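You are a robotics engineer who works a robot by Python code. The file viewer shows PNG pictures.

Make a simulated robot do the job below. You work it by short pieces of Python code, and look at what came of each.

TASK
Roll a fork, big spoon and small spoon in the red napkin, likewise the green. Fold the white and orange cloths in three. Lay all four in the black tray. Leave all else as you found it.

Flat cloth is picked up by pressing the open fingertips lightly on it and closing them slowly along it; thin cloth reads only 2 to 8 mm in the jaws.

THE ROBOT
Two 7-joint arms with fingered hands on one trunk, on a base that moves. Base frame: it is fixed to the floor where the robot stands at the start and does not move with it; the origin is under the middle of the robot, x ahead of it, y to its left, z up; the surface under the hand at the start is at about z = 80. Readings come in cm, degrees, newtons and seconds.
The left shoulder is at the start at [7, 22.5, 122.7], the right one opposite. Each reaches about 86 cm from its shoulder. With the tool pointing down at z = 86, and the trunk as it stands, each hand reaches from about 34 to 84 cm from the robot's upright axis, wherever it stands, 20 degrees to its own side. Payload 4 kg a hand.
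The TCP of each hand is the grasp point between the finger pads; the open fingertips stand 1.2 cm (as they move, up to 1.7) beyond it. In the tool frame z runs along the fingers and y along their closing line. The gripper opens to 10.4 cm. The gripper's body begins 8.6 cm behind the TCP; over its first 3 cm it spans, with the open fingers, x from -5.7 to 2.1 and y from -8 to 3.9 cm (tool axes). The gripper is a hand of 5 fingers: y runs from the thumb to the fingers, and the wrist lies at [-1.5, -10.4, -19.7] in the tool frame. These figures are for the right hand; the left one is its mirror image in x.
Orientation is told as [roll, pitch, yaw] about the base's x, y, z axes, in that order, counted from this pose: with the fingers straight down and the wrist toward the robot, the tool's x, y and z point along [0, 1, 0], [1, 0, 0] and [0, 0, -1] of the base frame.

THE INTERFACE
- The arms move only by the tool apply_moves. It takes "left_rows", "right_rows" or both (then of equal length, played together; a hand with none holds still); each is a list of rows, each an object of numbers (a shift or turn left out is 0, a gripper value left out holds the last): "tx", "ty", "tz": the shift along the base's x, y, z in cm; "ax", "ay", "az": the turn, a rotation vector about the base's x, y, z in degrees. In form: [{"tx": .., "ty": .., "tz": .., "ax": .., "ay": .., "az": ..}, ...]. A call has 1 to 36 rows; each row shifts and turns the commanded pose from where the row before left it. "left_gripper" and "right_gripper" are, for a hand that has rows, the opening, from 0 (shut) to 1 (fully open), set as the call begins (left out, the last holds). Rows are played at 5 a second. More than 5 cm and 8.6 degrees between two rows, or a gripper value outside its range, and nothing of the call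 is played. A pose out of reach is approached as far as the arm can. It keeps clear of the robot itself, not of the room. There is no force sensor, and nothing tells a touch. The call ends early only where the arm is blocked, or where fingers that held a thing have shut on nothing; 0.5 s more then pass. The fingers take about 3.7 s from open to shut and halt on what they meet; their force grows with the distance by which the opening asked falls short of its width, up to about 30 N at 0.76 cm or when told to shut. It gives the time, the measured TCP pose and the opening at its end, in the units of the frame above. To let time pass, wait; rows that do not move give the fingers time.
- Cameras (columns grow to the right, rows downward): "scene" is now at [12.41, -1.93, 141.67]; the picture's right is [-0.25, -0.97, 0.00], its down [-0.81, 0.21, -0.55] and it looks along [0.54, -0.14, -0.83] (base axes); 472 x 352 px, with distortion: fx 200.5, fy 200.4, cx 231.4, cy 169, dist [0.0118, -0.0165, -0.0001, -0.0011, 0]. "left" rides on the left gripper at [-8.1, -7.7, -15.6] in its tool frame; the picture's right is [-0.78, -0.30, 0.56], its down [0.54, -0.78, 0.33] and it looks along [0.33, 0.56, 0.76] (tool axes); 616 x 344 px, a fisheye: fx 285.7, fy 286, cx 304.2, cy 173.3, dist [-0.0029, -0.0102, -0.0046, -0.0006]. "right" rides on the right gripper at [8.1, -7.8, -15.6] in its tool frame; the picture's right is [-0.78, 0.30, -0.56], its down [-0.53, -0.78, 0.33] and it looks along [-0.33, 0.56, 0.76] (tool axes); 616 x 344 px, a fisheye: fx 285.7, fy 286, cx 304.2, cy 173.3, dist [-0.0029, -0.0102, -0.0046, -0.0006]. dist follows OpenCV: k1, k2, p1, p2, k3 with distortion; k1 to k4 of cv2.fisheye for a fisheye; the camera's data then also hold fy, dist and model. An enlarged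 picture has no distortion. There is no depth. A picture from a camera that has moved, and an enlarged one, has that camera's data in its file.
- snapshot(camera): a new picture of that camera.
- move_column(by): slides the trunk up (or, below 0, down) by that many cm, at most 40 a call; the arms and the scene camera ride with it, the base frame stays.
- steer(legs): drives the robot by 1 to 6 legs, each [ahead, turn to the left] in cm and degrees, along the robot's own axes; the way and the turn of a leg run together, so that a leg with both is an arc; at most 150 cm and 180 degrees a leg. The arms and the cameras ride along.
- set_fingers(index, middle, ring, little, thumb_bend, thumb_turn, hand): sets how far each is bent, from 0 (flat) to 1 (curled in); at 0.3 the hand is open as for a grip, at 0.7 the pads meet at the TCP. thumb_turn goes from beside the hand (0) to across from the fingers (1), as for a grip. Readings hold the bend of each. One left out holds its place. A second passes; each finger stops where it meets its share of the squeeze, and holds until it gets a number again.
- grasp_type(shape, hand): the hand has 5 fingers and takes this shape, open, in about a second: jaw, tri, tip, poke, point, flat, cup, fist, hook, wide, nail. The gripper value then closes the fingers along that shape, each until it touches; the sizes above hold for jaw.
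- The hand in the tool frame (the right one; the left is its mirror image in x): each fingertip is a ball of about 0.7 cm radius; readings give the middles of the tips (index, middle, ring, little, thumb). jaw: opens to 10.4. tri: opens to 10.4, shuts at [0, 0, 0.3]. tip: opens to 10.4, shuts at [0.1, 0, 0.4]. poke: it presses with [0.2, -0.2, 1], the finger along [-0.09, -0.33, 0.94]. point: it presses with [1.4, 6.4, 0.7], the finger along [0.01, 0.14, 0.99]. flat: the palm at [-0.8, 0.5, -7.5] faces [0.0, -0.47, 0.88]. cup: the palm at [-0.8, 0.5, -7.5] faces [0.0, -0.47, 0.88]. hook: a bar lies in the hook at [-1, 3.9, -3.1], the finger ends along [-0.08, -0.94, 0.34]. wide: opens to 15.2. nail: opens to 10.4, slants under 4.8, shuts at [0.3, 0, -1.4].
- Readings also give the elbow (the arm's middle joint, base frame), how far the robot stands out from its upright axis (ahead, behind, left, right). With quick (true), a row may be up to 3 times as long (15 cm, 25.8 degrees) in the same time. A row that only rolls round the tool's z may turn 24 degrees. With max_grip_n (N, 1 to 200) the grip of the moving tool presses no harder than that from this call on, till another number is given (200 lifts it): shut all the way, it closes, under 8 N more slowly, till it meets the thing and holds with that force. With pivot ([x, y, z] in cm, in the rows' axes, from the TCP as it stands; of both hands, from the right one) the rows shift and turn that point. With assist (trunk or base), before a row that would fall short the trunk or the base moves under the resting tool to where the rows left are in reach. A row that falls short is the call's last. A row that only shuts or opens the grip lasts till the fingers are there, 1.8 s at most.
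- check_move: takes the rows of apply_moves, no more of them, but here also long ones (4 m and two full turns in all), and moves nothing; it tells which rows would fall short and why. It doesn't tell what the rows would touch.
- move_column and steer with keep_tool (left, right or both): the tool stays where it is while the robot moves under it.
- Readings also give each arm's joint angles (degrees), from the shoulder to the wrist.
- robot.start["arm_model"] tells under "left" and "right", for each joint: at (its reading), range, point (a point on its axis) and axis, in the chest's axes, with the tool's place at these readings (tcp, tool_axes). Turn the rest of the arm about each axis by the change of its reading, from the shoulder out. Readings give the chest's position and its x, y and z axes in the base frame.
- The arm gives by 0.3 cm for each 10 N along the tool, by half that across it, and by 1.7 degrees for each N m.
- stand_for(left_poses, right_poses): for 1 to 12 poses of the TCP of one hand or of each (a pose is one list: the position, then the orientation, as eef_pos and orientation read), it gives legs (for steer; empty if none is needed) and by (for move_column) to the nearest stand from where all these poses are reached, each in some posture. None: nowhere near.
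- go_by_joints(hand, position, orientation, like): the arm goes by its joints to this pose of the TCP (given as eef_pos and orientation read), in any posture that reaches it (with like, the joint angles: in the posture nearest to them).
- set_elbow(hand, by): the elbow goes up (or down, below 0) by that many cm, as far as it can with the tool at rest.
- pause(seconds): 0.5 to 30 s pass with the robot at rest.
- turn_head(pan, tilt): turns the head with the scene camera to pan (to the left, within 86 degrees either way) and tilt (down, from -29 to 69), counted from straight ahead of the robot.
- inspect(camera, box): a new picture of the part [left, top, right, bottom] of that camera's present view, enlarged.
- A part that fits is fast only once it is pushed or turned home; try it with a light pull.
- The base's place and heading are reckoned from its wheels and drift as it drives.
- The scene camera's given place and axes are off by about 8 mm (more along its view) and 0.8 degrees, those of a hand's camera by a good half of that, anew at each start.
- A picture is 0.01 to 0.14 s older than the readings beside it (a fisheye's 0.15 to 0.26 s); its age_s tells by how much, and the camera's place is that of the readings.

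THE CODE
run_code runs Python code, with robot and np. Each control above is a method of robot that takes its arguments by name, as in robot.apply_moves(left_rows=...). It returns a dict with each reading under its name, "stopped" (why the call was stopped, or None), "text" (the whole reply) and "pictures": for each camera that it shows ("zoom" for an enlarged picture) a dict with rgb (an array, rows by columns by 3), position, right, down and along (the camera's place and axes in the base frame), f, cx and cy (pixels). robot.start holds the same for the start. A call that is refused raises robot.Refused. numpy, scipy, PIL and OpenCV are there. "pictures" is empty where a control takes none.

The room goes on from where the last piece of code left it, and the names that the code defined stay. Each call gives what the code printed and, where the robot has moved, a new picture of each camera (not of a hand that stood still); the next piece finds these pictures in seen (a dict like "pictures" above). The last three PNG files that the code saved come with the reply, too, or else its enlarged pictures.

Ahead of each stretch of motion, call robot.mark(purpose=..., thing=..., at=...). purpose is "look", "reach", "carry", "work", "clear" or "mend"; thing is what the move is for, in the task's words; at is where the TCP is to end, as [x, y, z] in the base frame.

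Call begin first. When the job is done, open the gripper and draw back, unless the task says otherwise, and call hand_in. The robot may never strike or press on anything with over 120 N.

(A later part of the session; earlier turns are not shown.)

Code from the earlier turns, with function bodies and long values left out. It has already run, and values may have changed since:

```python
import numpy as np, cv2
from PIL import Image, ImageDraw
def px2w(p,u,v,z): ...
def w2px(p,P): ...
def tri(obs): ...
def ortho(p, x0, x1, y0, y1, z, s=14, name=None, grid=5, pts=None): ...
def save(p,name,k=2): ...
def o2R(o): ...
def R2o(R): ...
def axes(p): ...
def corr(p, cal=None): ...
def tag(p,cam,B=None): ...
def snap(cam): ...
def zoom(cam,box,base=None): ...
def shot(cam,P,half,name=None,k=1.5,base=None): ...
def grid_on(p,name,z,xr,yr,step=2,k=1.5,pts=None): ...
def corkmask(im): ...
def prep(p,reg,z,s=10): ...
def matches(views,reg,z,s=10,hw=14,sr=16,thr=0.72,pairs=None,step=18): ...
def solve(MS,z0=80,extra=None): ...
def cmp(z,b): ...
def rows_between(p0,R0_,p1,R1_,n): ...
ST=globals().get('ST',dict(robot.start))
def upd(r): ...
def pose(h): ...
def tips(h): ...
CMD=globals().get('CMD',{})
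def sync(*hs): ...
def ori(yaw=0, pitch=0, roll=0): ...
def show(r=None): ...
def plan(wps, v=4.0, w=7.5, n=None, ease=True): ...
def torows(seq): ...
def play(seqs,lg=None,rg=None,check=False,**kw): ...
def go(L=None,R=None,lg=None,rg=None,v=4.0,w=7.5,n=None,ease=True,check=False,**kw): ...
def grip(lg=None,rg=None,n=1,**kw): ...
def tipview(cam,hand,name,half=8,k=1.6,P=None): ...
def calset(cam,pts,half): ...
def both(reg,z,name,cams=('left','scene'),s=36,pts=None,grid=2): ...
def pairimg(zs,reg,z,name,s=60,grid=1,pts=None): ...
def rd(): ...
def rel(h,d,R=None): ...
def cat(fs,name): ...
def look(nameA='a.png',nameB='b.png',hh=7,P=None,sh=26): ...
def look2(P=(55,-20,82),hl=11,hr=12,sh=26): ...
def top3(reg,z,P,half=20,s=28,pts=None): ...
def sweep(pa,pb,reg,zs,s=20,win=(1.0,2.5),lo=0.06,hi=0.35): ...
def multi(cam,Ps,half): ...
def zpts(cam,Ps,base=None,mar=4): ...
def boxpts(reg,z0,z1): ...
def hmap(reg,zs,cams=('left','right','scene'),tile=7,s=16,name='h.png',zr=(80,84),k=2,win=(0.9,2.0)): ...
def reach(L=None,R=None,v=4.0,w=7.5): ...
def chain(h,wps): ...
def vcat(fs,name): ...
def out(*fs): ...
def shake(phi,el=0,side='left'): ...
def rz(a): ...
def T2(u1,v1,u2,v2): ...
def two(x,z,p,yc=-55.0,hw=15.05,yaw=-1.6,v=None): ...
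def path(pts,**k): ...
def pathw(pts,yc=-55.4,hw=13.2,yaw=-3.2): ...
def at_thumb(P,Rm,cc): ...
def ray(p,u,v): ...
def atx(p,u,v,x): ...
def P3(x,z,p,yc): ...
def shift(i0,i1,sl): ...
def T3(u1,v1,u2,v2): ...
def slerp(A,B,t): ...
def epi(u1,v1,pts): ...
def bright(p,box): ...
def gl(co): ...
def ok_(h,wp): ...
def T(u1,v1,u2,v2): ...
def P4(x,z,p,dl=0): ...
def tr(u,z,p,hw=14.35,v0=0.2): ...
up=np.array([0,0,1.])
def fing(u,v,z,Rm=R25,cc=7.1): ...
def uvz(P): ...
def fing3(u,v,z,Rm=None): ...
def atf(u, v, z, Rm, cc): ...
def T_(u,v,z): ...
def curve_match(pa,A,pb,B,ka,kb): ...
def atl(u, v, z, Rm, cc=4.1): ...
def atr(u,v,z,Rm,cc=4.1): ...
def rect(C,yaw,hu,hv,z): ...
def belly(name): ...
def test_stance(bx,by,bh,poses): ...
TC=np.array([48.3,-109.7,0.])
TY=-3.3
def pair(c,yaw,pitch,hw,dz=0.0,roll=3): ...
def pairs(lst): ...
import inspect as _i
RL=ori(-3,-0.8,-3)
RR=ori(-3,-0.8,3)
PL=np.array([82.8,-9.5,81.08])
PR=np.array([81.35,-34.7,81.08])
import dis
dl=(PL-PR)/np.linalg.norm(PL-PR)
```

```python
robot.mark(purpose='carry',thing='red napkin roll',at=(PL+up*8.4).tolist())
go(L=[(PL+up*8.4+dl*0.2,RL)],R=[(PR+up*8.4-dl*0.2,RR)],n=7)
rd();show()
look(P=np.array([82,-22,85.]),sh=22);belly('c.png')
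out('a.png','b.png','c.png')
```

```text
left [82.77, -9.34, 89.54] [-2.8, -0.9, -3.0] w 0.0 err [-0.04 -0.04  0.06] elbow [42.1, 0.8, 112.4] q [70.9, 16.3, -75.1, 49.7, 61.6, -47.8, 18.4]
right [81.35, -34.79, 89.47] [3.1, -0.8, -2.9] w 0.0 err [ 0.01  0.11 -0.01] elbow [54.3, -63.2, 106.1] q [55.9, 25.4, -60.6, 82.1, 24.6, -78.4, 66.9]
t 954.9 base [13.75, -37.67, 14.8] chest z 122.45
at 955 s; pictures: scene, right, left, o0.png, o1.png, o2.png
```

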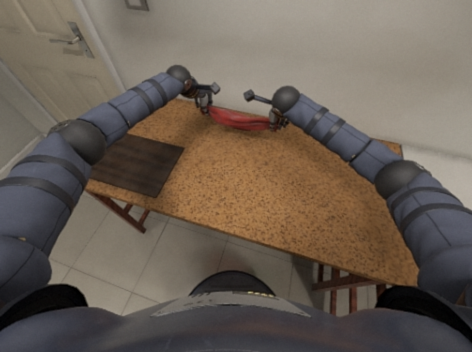

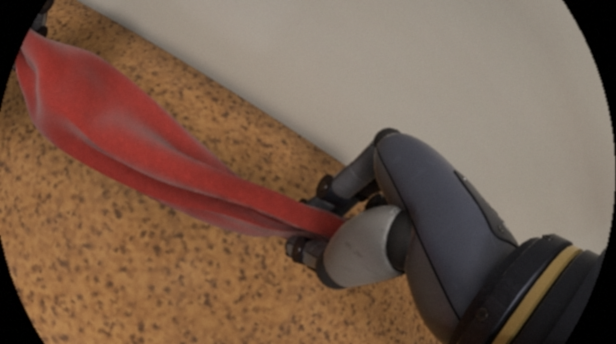

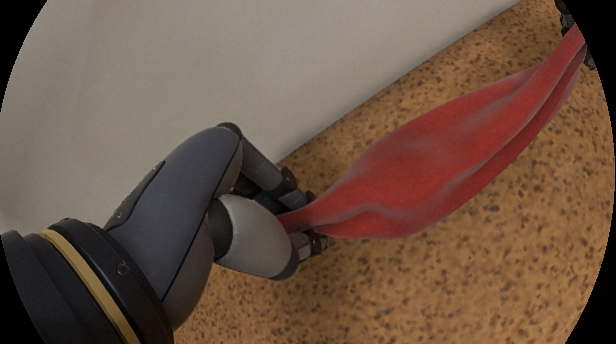

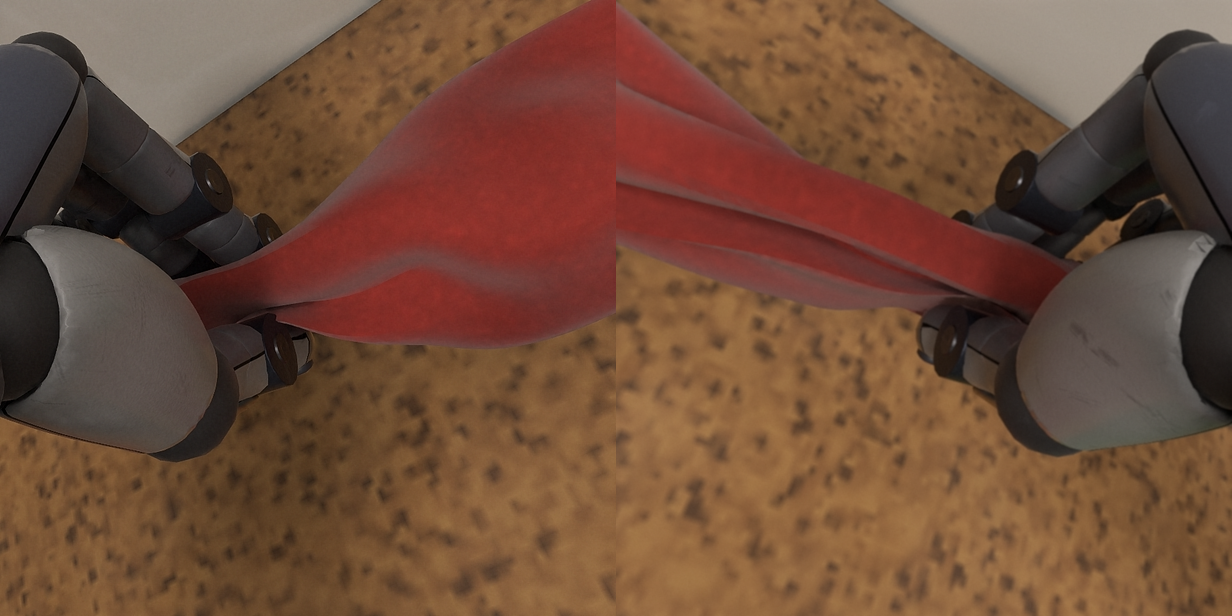

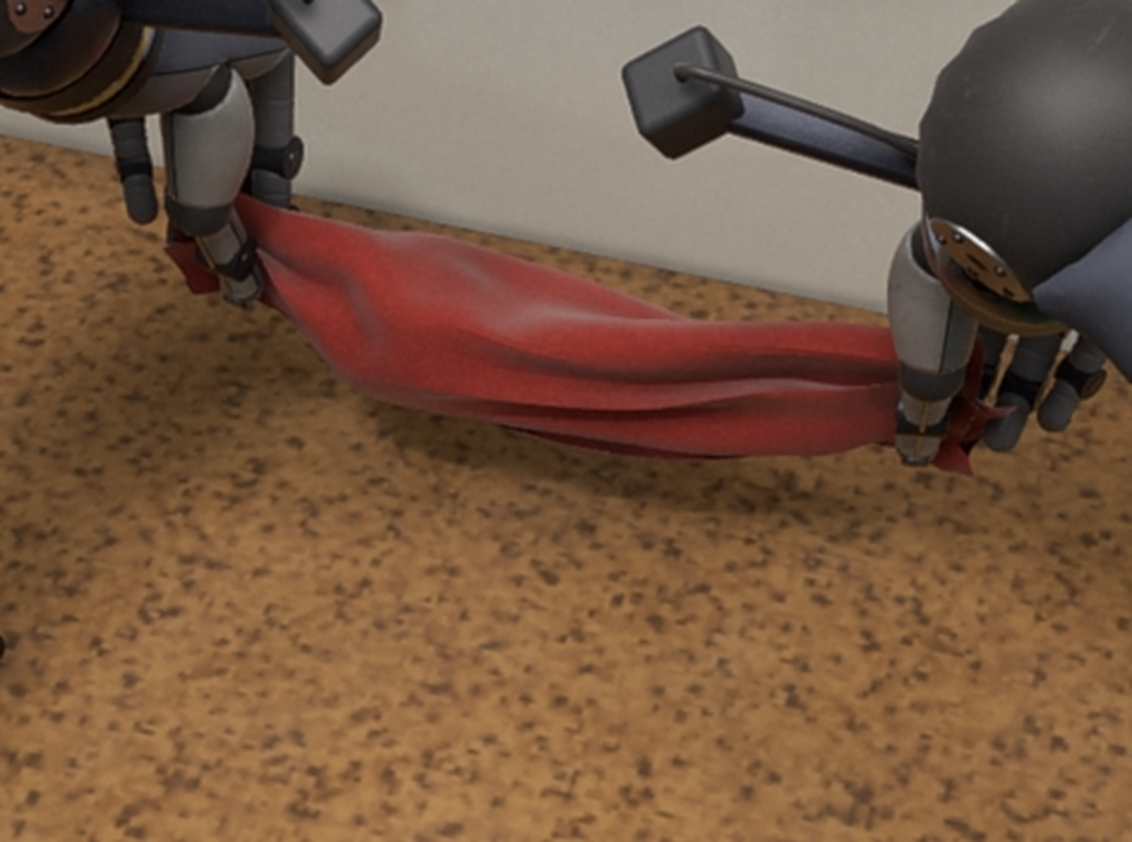

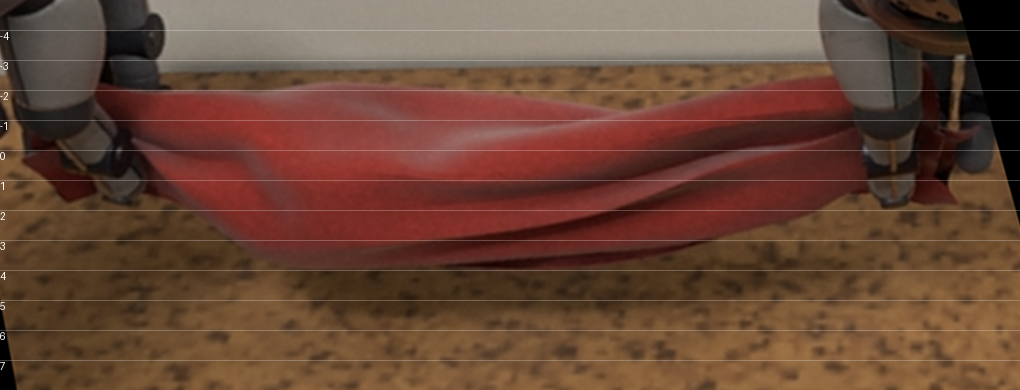

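```python
hw=np.linalg.norm(CMD['left'][0]-CMD['right'][0])/2;c0=(CMD['left'][0]+CMD['right'][0])/2;print(hw,c0)
for (bx,by,bh) in [(9,-57.9,-40),(8.7,-58.5,-41.2),(8,-58,-45)]:
    res=[]
    for u_,pt in [(-13,0),(-13,8),(-13,-8)]:
        a,b_=pair(T_(u_,0,82.3),TY,pt,hw)
        res.append(test_stance(bx,by,bh,[('left',a),('right',b_)]))
    print(bx,by,bh,res)
def sim_legs(b,legs):
    x,y,h=b;o=[]
    for d,t in legs:
        for k in range(50):
            h+=t/100;x+=d/50*np.cos(np.radians(h));y+=d/50*np.sin(np.radians(h));h+=t/100
        o.append((round(x,1),round(y,1),round(h,1)))
    return o
print(sim_legs(ST['robot x, y, heading'],[[-21.5,12],[0,-67],[20,0]]))
```

```text
12.82084089908434 [ 82.075 -22.1    89.48 ]
9 -57.9 -40 [[True, True], [True, True], [True, True]]
8.7 -58.5 -41.2 [[True, True], [True, True], [True, True]]
8 -58 -45 [[True, True], [True, True], [True, True]]
[(np.float64(-6.3), np.float64(-45.3), 26.8), (np.float64(-6.3), np.float64(-45.3), -40.2), (np.float64(9.0), np.float64(-58.2), -40.2)]
at 955 s; pictures: scene
```

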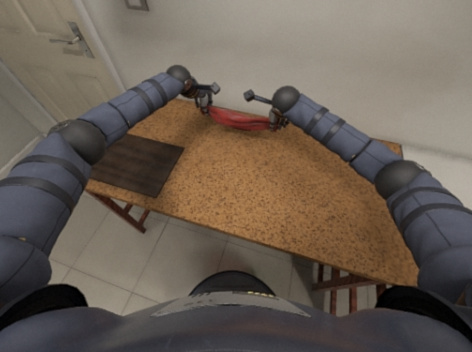

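```python
robot.mark(purpose='carry',thing='red napkin roll',at=[36.3,-96.3,89.5])
cc=np.array([74.7,-21.8,89.7])
Lw,Rw=pairs([((c0+cc)/2,6,-0.8,hw),(cc,15,-0.8,hw)])
if reach(L=Lw,R=Rw):
    go(L=Lw,R=Rw,v=1.8,w=3.0)
    r=robot.steer(legs=[[-21.5,12],[0,-67],[20,0]]);upd(r);sync();print(r['stopped'])
rd();show()
belly('c.png')
p=snap('scene');Image.fromarray(p['rgb']).resize((944,704),Image.LANCZOS).save('a.png')
out('a.png','c.png')
```

```text
3 rows ok
None
left [69.45, -84.54, 89.6] [-3.2, -0.5, -35.9] w 0.0 err [0. 0. 0.] elbow [60.9, -45.1, 111.4] q [66.4, 34.0, -79.4, 90.4, 38.9, -64.9, 64.1]
right [54.54, -105.26, 89.53] [3.0, -0.7, -35.8] w 0.0 err [0. 0. 0.] elbow [13.8, -106.5, 106.1] q [53.9, 31.1, -61.1, 90.6, 31.9, -71.0, 53.3]
t 990.7 base [11.12, -57.64, -36.1] chest z 122.47
at 992 s; pictures: scene, right, left, a.png, o0.png, o1.png
```

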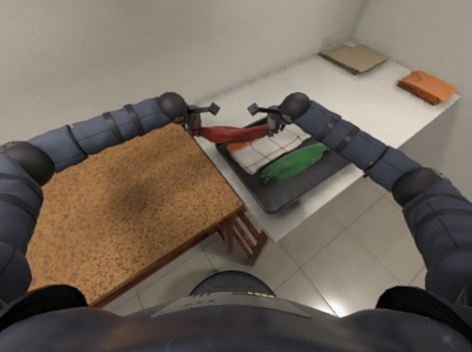

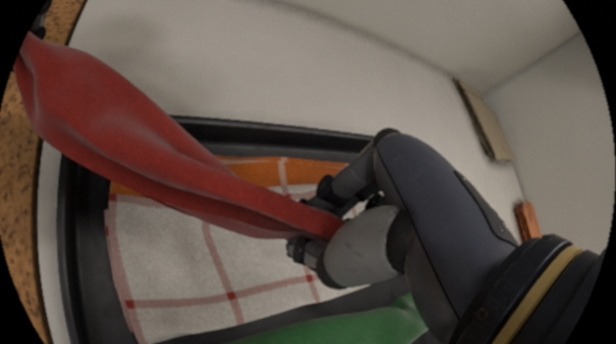

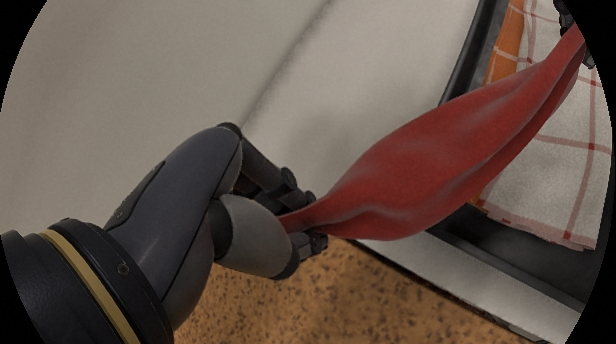

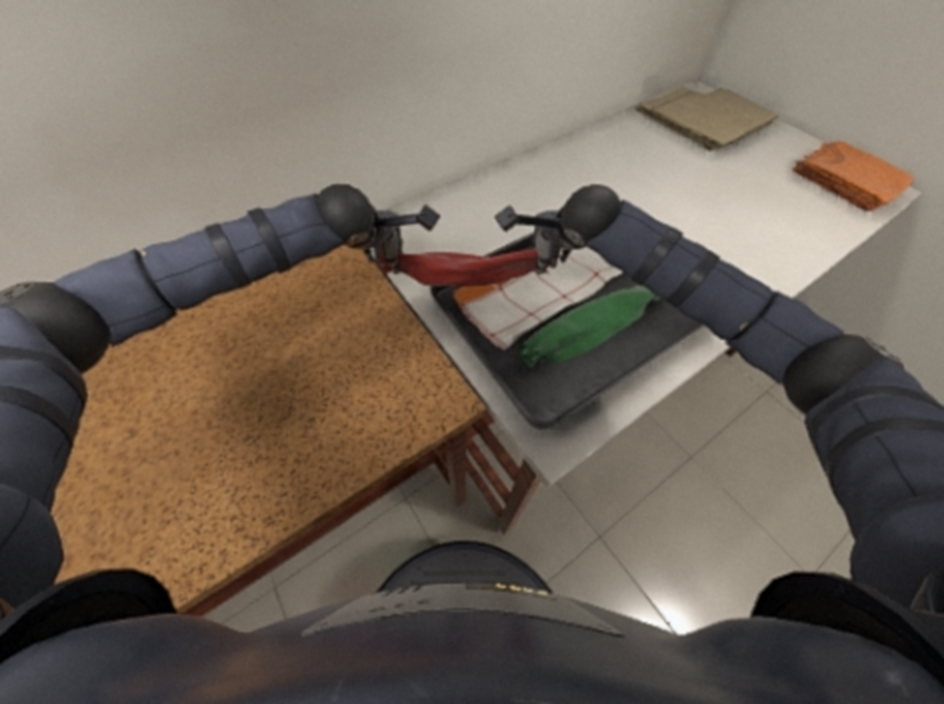

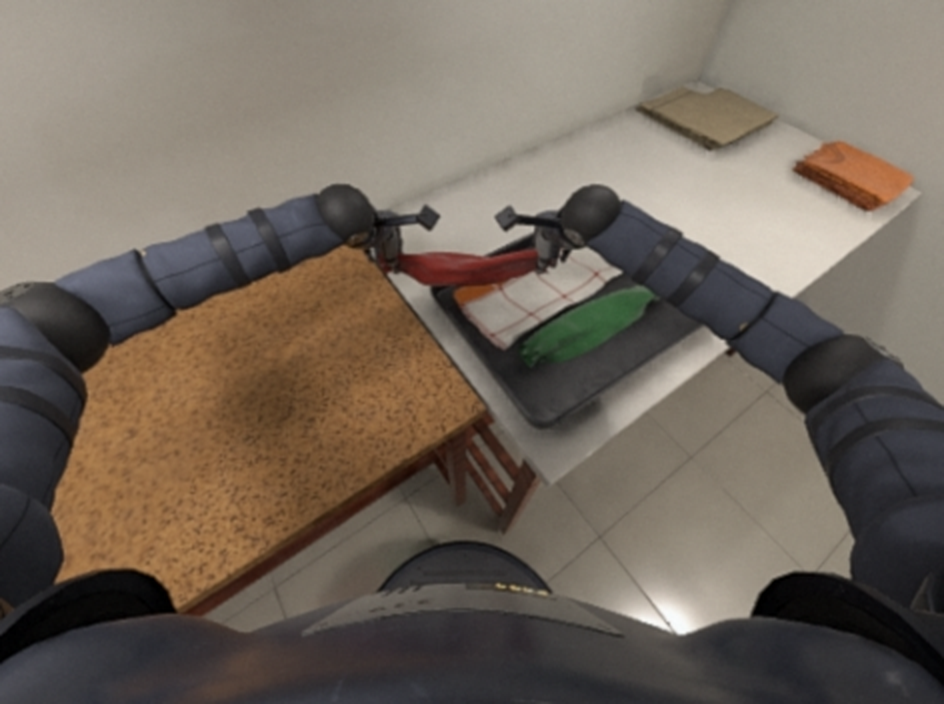

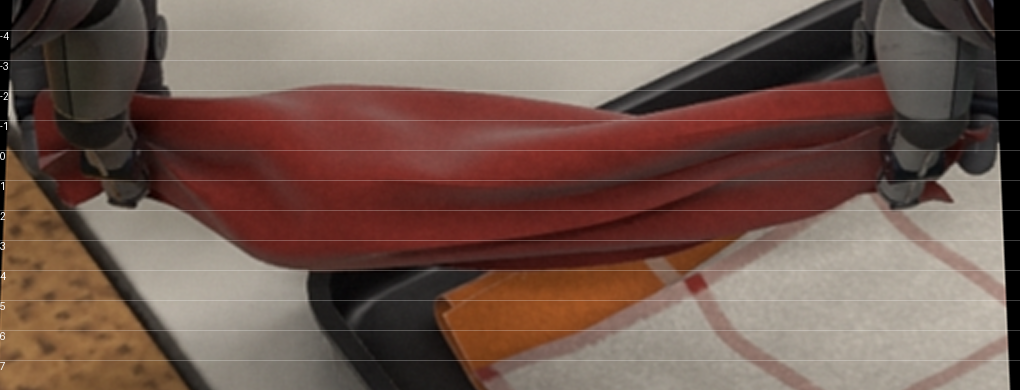

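```python
reg=(24,72,-138,-82)
z=zpts('scene',boxpts(reg,80,84))
ortho(z,*reg,83.2,s=20,name='a.png',grid=2)
reg2=(26,52,-136,-84)
z2=zpts('scene',boxpts(reg2,80,84))
ortho(z2,*reg2,80.5,s=22,name='b.png',grid=2)
Image.fromarray(z2['rgb']).save('c.png')
out('a.png','b.png','c.png')
```

```text
at 992 s; pictures: o0.png, o1.png, o2.png
```

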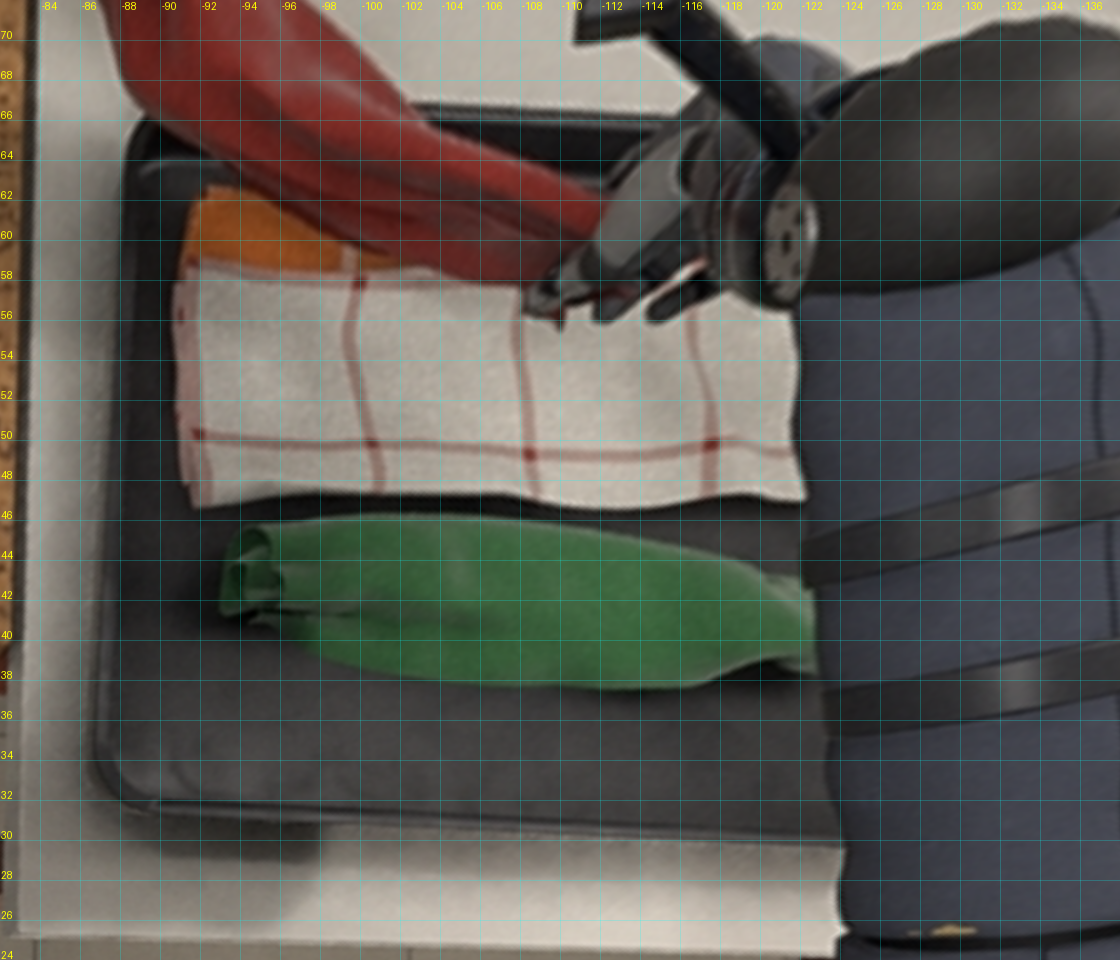

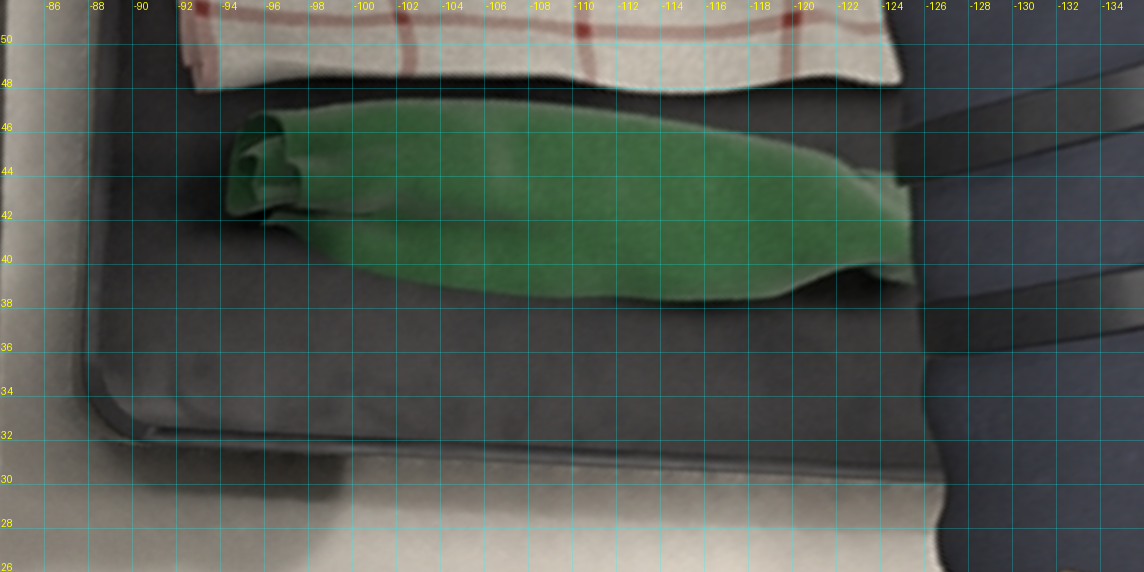

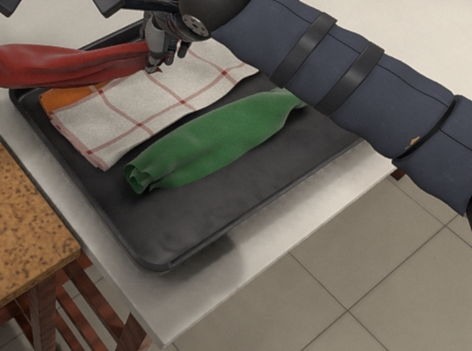

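```python
TC=np.array([48.35,-109.8,0]) if len(np.array(TC))==3 else np.array([48.35,-109.8]);TY=-3.2
ub=rz(TY)@np.array([1.,0,0]);vb=rz(TY)@np.array([0,1.,0])
print(T_(-13,0,88),uvz(np.array([38.4,-115,80.5])))
c1=(CMD['left'][0]+CMD['right'][0])/2
cT=T_(-13.0,0,88.2)
Lw,Rw=pairs([(c1+(cT-c1)*0.33+up*0.5,-24,-0.7,hw),(c1+(cT-c1)*0.66+up*0.7,-13,-0.5,hw),(cT,TY,0,hw)])
Ld,Rd=pairs([(T_(-13,0,82.3),TY,0,hw)])
ok=reach(L=Lw+Ld,R=Rw+Rd)
if ok:
    robot.mark(purpose='carry',thing='red napkin roll',at=Lw[-1][0].tolist())
    go(L=Lw,R=Rw,v=2.2,w=3.0)
    rd();show()
    look(P=T_(-12,0,83),sh=24)
    out('a.png','b.png')
```

```text
[  35.37027007 -109.07432044   88.        ] [-9.64421378 -5.74731595 80.5       ]
12 rows ok
left [35.96, -96.25, 88.34] [-3.2, -0.2, -3.3] w 0.0 err [-0.13  0.02  0.14] elbow [44.7, -68.5, 107.2] q [60.3, -17.1, -89.8, 79.1, 27.3, -112.4, 121.3]
right [34.5, -121.79, 88.28] [3.1, 0.0, -3.4] w 0.0 err [-0.15  0.09  0.08] elbow [-3.8, -110.3, 112.0] q [44.6, 63.8, -52.1, 82.9, 90.1, -50.2, -25.2]
t 995.7 base [11.11, -57.63, -36.1] chest z 122.46
at 996 s; pictures: scene, right, left, b.png, o0.png, o1.png
```

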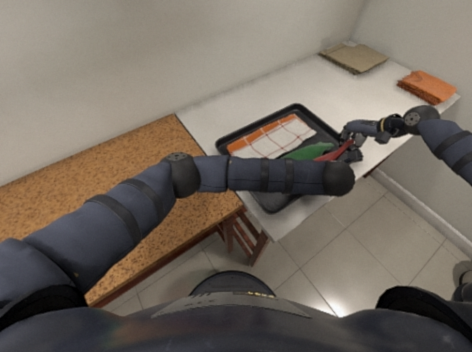

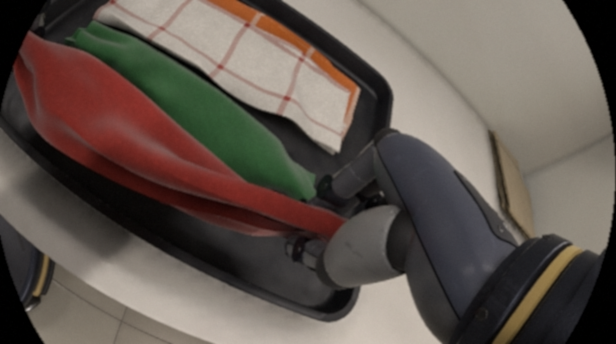

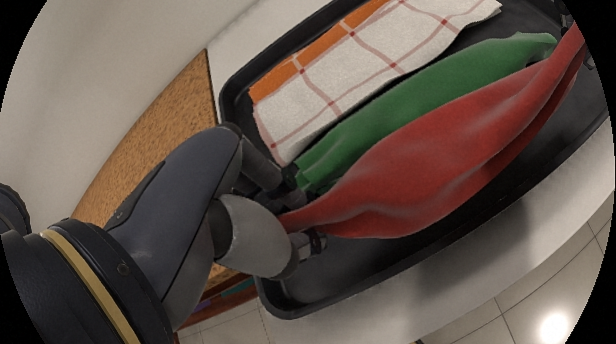

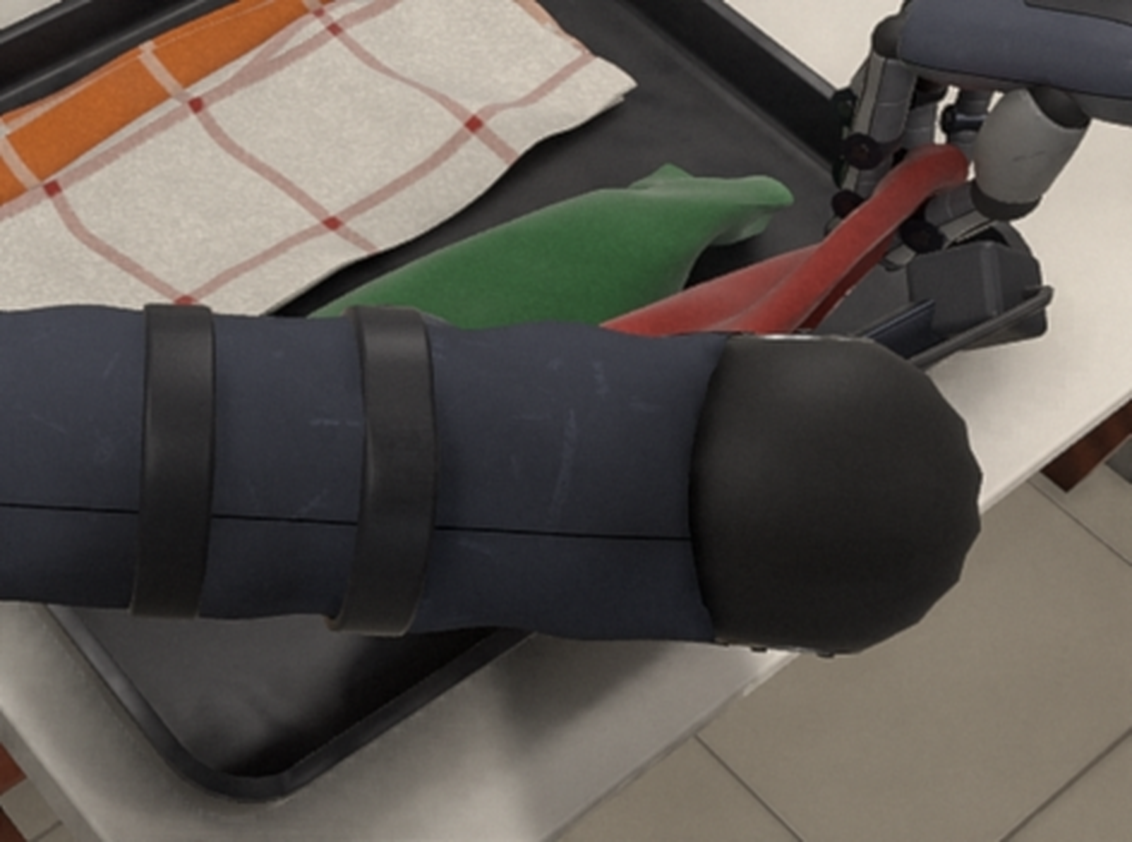

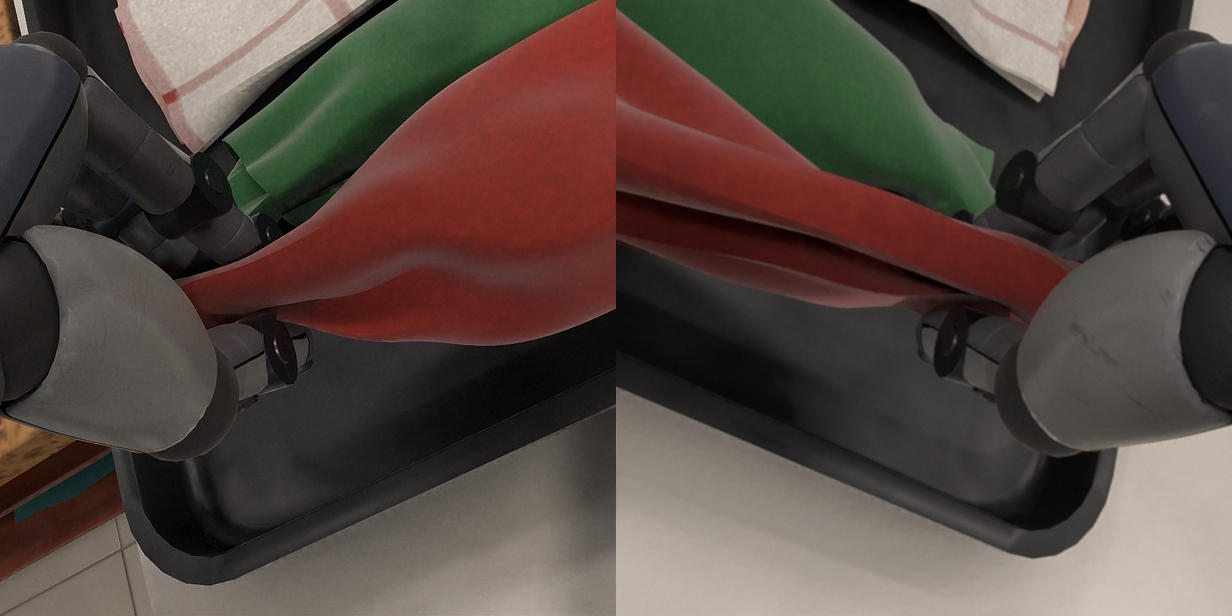

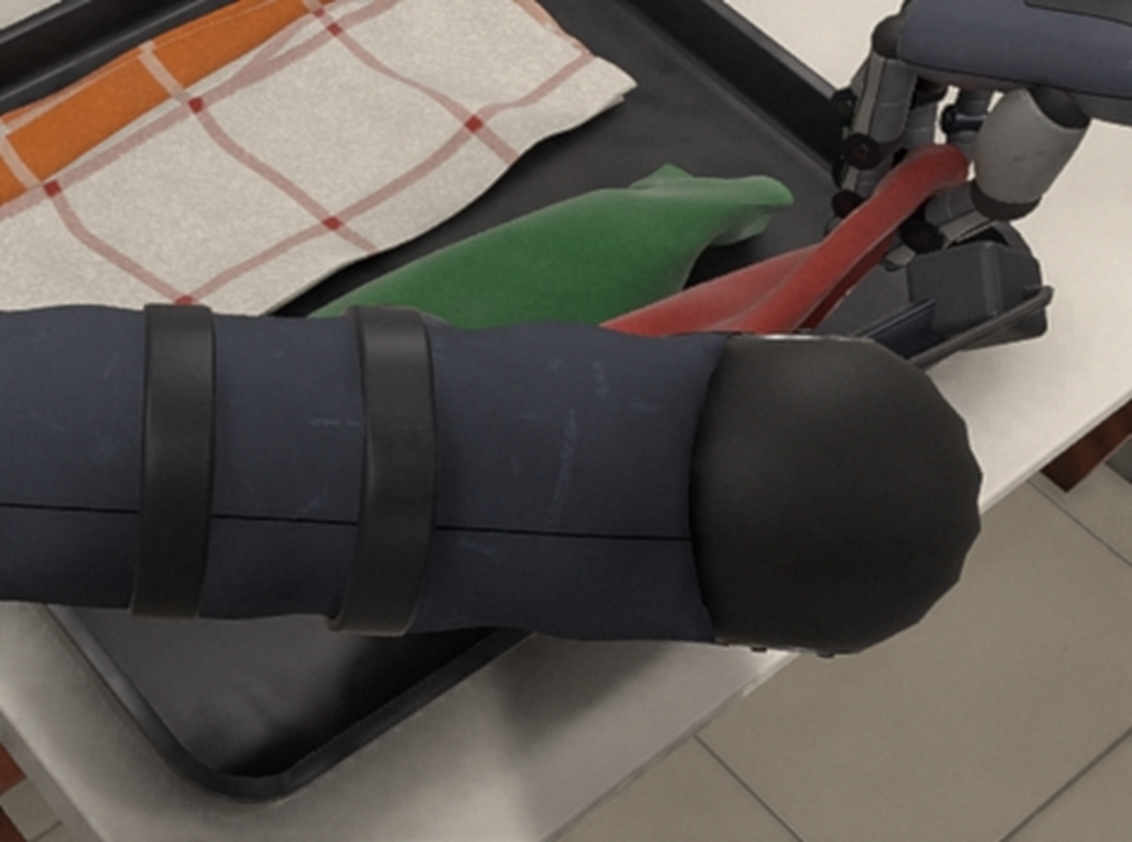

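```python
def stack(fs,name):
    ims=[Image.open(f).convert('RGB') for f in fs]
    W=max(i.width for i in ims);H=sum(i.height for i in ims);I=Image.new('RGB',(W,H));y=0
    for i in ims:I.paste(i,(0,y));y+=i.height
    I.save(name)
reg=(27,44,-134,-85)
Z={c:zpts(c,boxpts(reg,82,88)) for c in ('left','right')}
for zz,nm in ((83.2,'a.png'),(86.3,'b.png')):
    for c in Z: ortho(Z[c],*reg,zz,s=22,name=f'm_{c}.png',grid=2)
    stack(['m_left.png','m_right.png'],nm)
hmap((29,42,-124,-95),np.arange(80.2,91.1,0.25),cams=('left','right'),zr=(80,91),name='h.png')
out('a.png','b.png','h.png')
```

```text
at 996 s; pictures: o0.png, o1.png, o2.png
```

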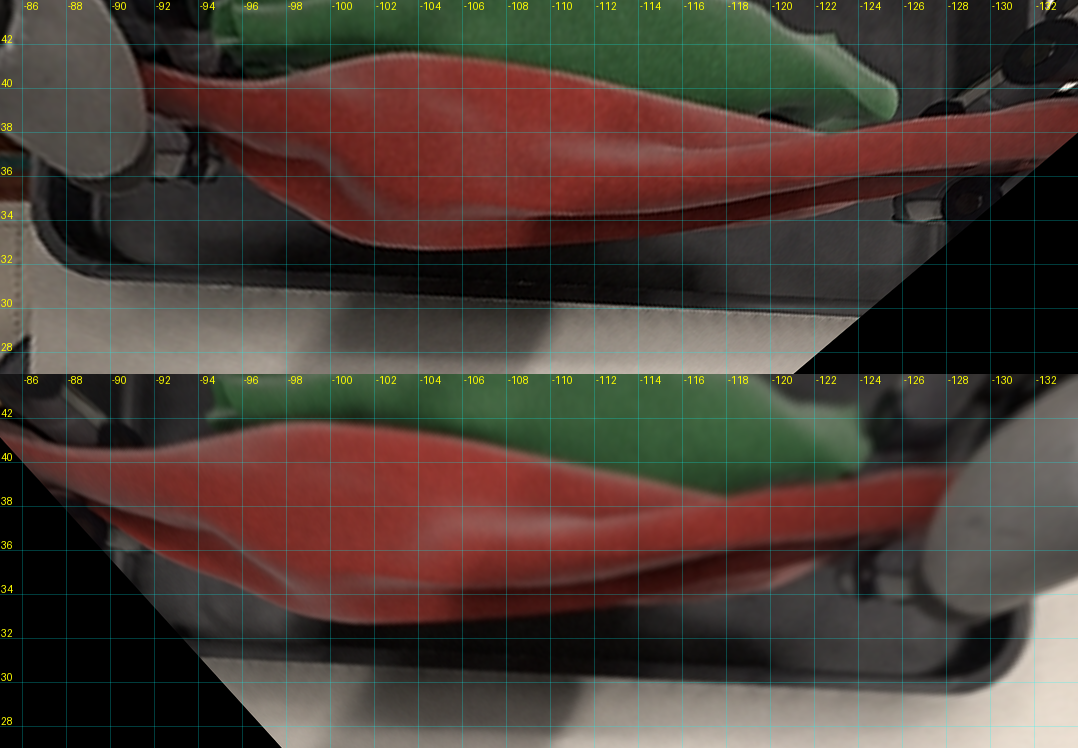

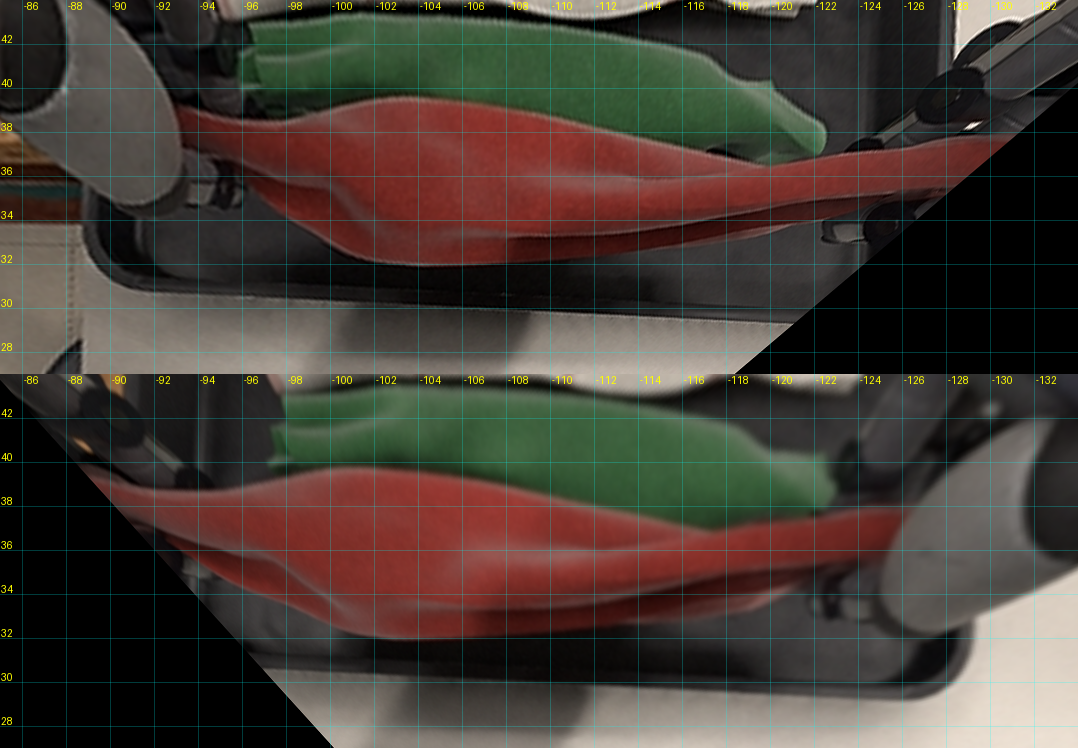

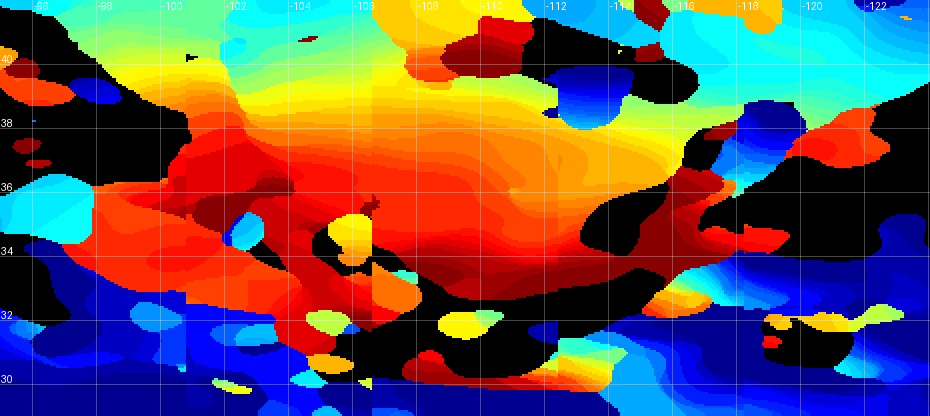

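```python
yw=TY-0.7
Lw,Rw=pairs([(T_(-12.55,0,86.0),yw,0,hw),(T_(-12.55,0,84.0),yw,0,hw-0.1),(T_(-12.55,0,82.3),yw,0,hw-0.25)])
print(uvz(Lw[-1][0]),uvz(Rw[-1][0]))
robot.mark(purpose='carry',thing='red napkin roll',at=Lw[-1][0].tolist())
if reach(L=Lw,R=Rw):
    go(L=Lw,R=Rw,n=11)
rd();show()
look(P=T_(-12,0,82),sh=24)
for h in ('left','right'): print([uvz(t).round(1).tolist() for t in tips(h)])
out('a.png','b.png')
```

```text
[-12.39642203  12.56990273  82.3       ] [-12.70357797 -12.56990273  82.3       ]
2 rows ok
left [36.59, -96.5, 82.36] [-3.1, -0.2, -3.9] w 0.0 err [-0.08  0.06  0.06] elbow [43.8, -67.7, 105.2] q [56.2, -17.0, -94.4, 72.3, 24.6, -104.1, 121.8]
right [34.82, -121.61, 82.41] [3.1, 0.0, -3.9] w 0.0 err [-0.14  0.03  0.11] elbow [-2.5, -109.7, 109.8] q [41.4, 59.8, -54.7, 77.1, 90.4, -44.1, -29.3]
t 998.3 base [11.11, -57.63, -36.1] chest z 122.51
[[-12.0, 11.9, 81.9], [-12.1, 13.8, 81.7], [-12.4, 15.5, 82.1], [-12.2, 17.0, 83.3], [-13.6, 12.6, 82.1]]
[[-12.4, -11.8, 82.0], [-12.3, -13.8, 81.8], [-12.9, -15.3, 82.3], [-12.7, -16.9, 83.4], [-14.0, -12.6, 82.2]]
at 999 s; pictures: scene, right, left, b.png, o0.png, o1.png
```

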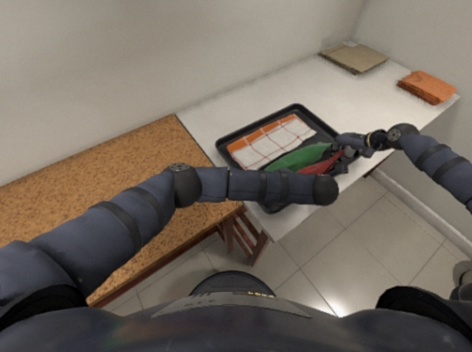

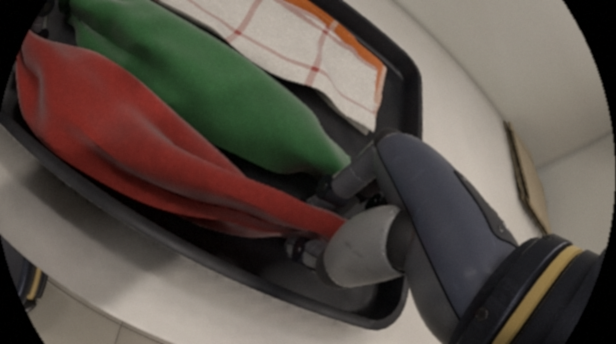

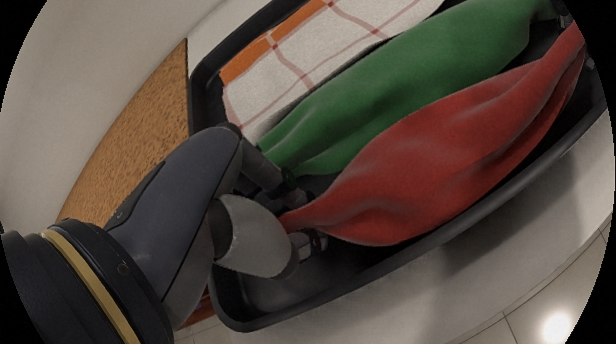

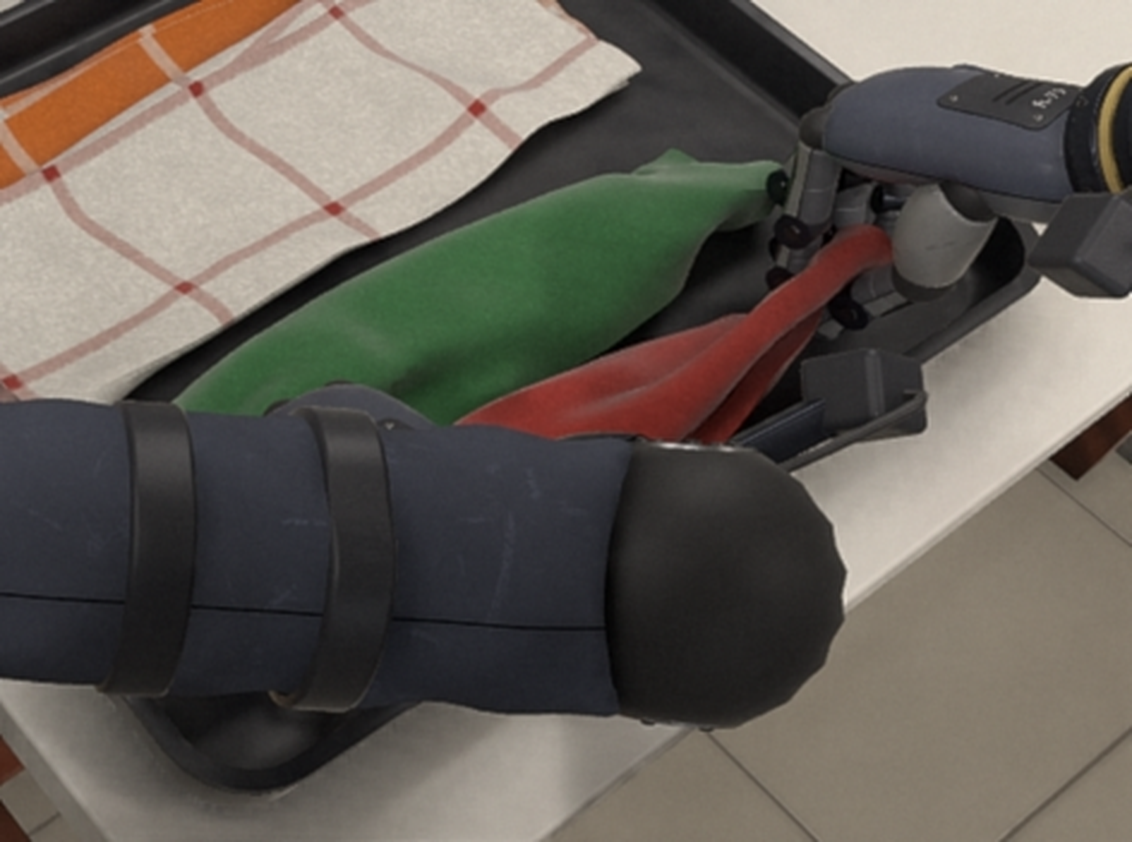

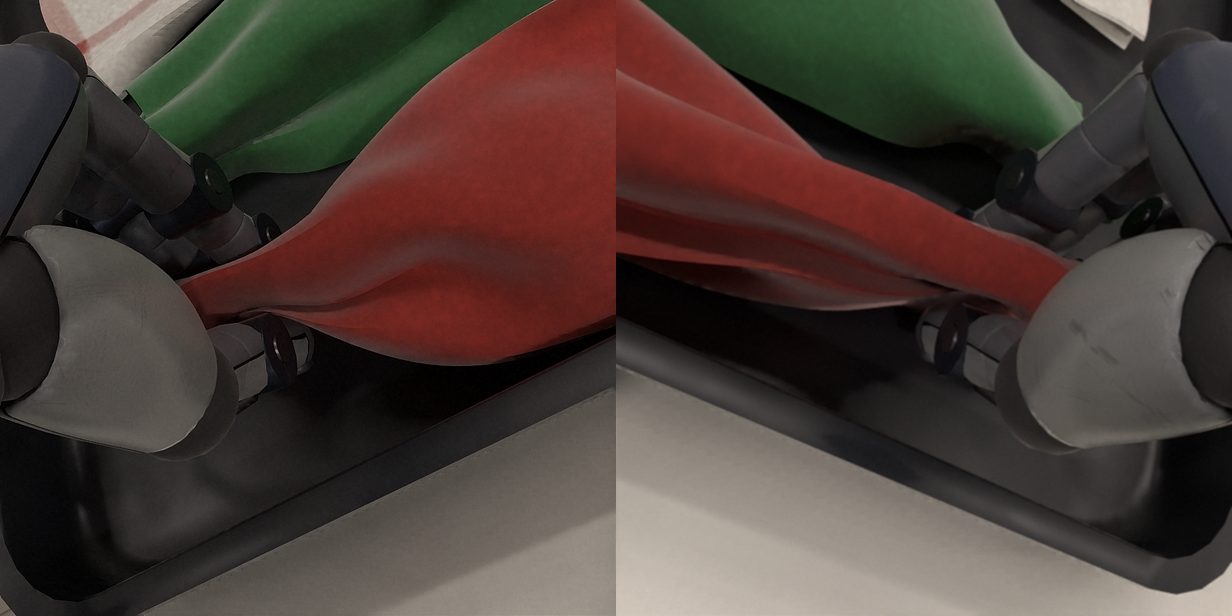

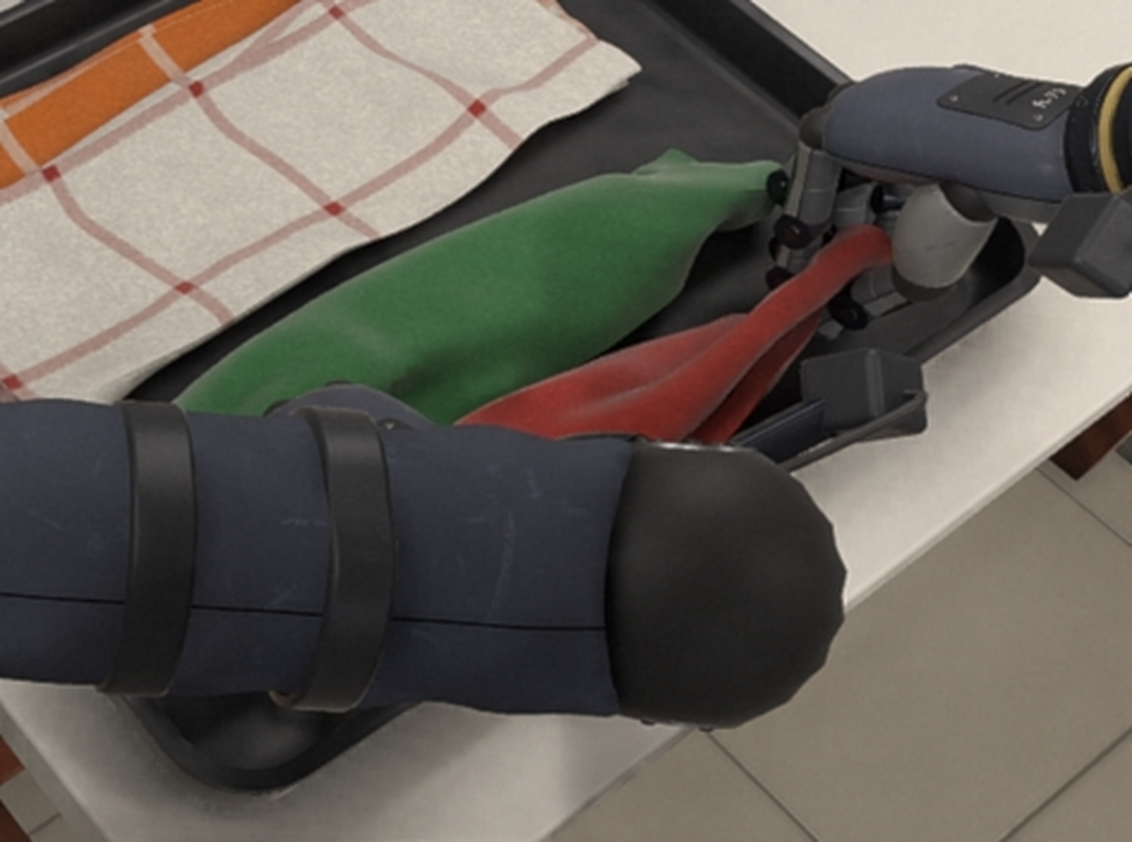

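```python
robot.mark(purpose='clear',thing='red napkin roll',at=T_(-12.3,17.3,87.5).tolist())
grip(lg=0.38,rg=0.36,n=7)
show()
for h in ('left','right'): print([uvz(t).round(1).tolist() for t in tips(h)])
Lw,Rw=pairs([(T_(-12.5,0,83.0),yw,0,hw+1.4),(T_(-12.4,0,84.6),yw,0,hw+3.0),(T_(-12.4,0,87.5),yw,0,hw+4.5)])
if reach(L=Lw,R=Rw):
    go(L=Lw,R=Rw,n=9)
rd();show()
look(P=T_(-10,0,82),sh=26,hh=10)
out('a.png','b.png')
```

```text
left [36.57, -96.5, 82.39] [-3.2, -0.2, -3.9] w 3.98 err [-0.1   0.06  0.09] elbow [43.8, -67.7, 105.2] q [56.2, -16.9, -94.4, 72.4, 24.6, -104.2, 121.8]
right [34.81, -121.61, 82.4] [3.1, 0.0, -3.9] w 3.83 err [-0.15  0.03  0.1 ] elbow [-2.5, -109.7, 109.8] q [41.4, 59.8, -54.7, 77.1, 90.4, -44.1, -29.3]
t 1001.1 base [11.11, -57.63, -36.1] chest z 122.51
[[-9.8, 12.0, 82.1], [-9.8, 13.6, 82.0], [-9.8, 15.3, 82.3], [-9.5, 16.9, 83.4], [-15.2, 12.6, 82.1]]
[[-10.2, -12.0, 82.1], [-10.2, -13.6, 82.0], [-10.3, -15.3, 82.3], [-10.0, -16.9, 83.3], [-15.6, -12.5, 82.1]]
2 rows ok
left [37.01, -91.76, 87.64] [-3.2, -0.2, -3.9] w 3.98 err [-0.14  0.07  0.14] elbow [47.7, -65.6, 105.9] q [59.1, -9.6, -91.2, 91.1, 27.5, -115.5, 124.3]
right [34.67, -126.31, 87.62] [3.1, 0.0, -3.9] w 3.83 err [-0.12  0.08  0.12] elbow [-1.2, -110.5, 111.2] q [48.0, 59.3, -51.5, 69.9, 94.1, -53.5, -35.3]
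t 1003.3 base [11.11, -57.63, -36.1] chest z 122.42
at 1003 s; pictures: scene, right, left, b.png, o0.png, o1.png
```

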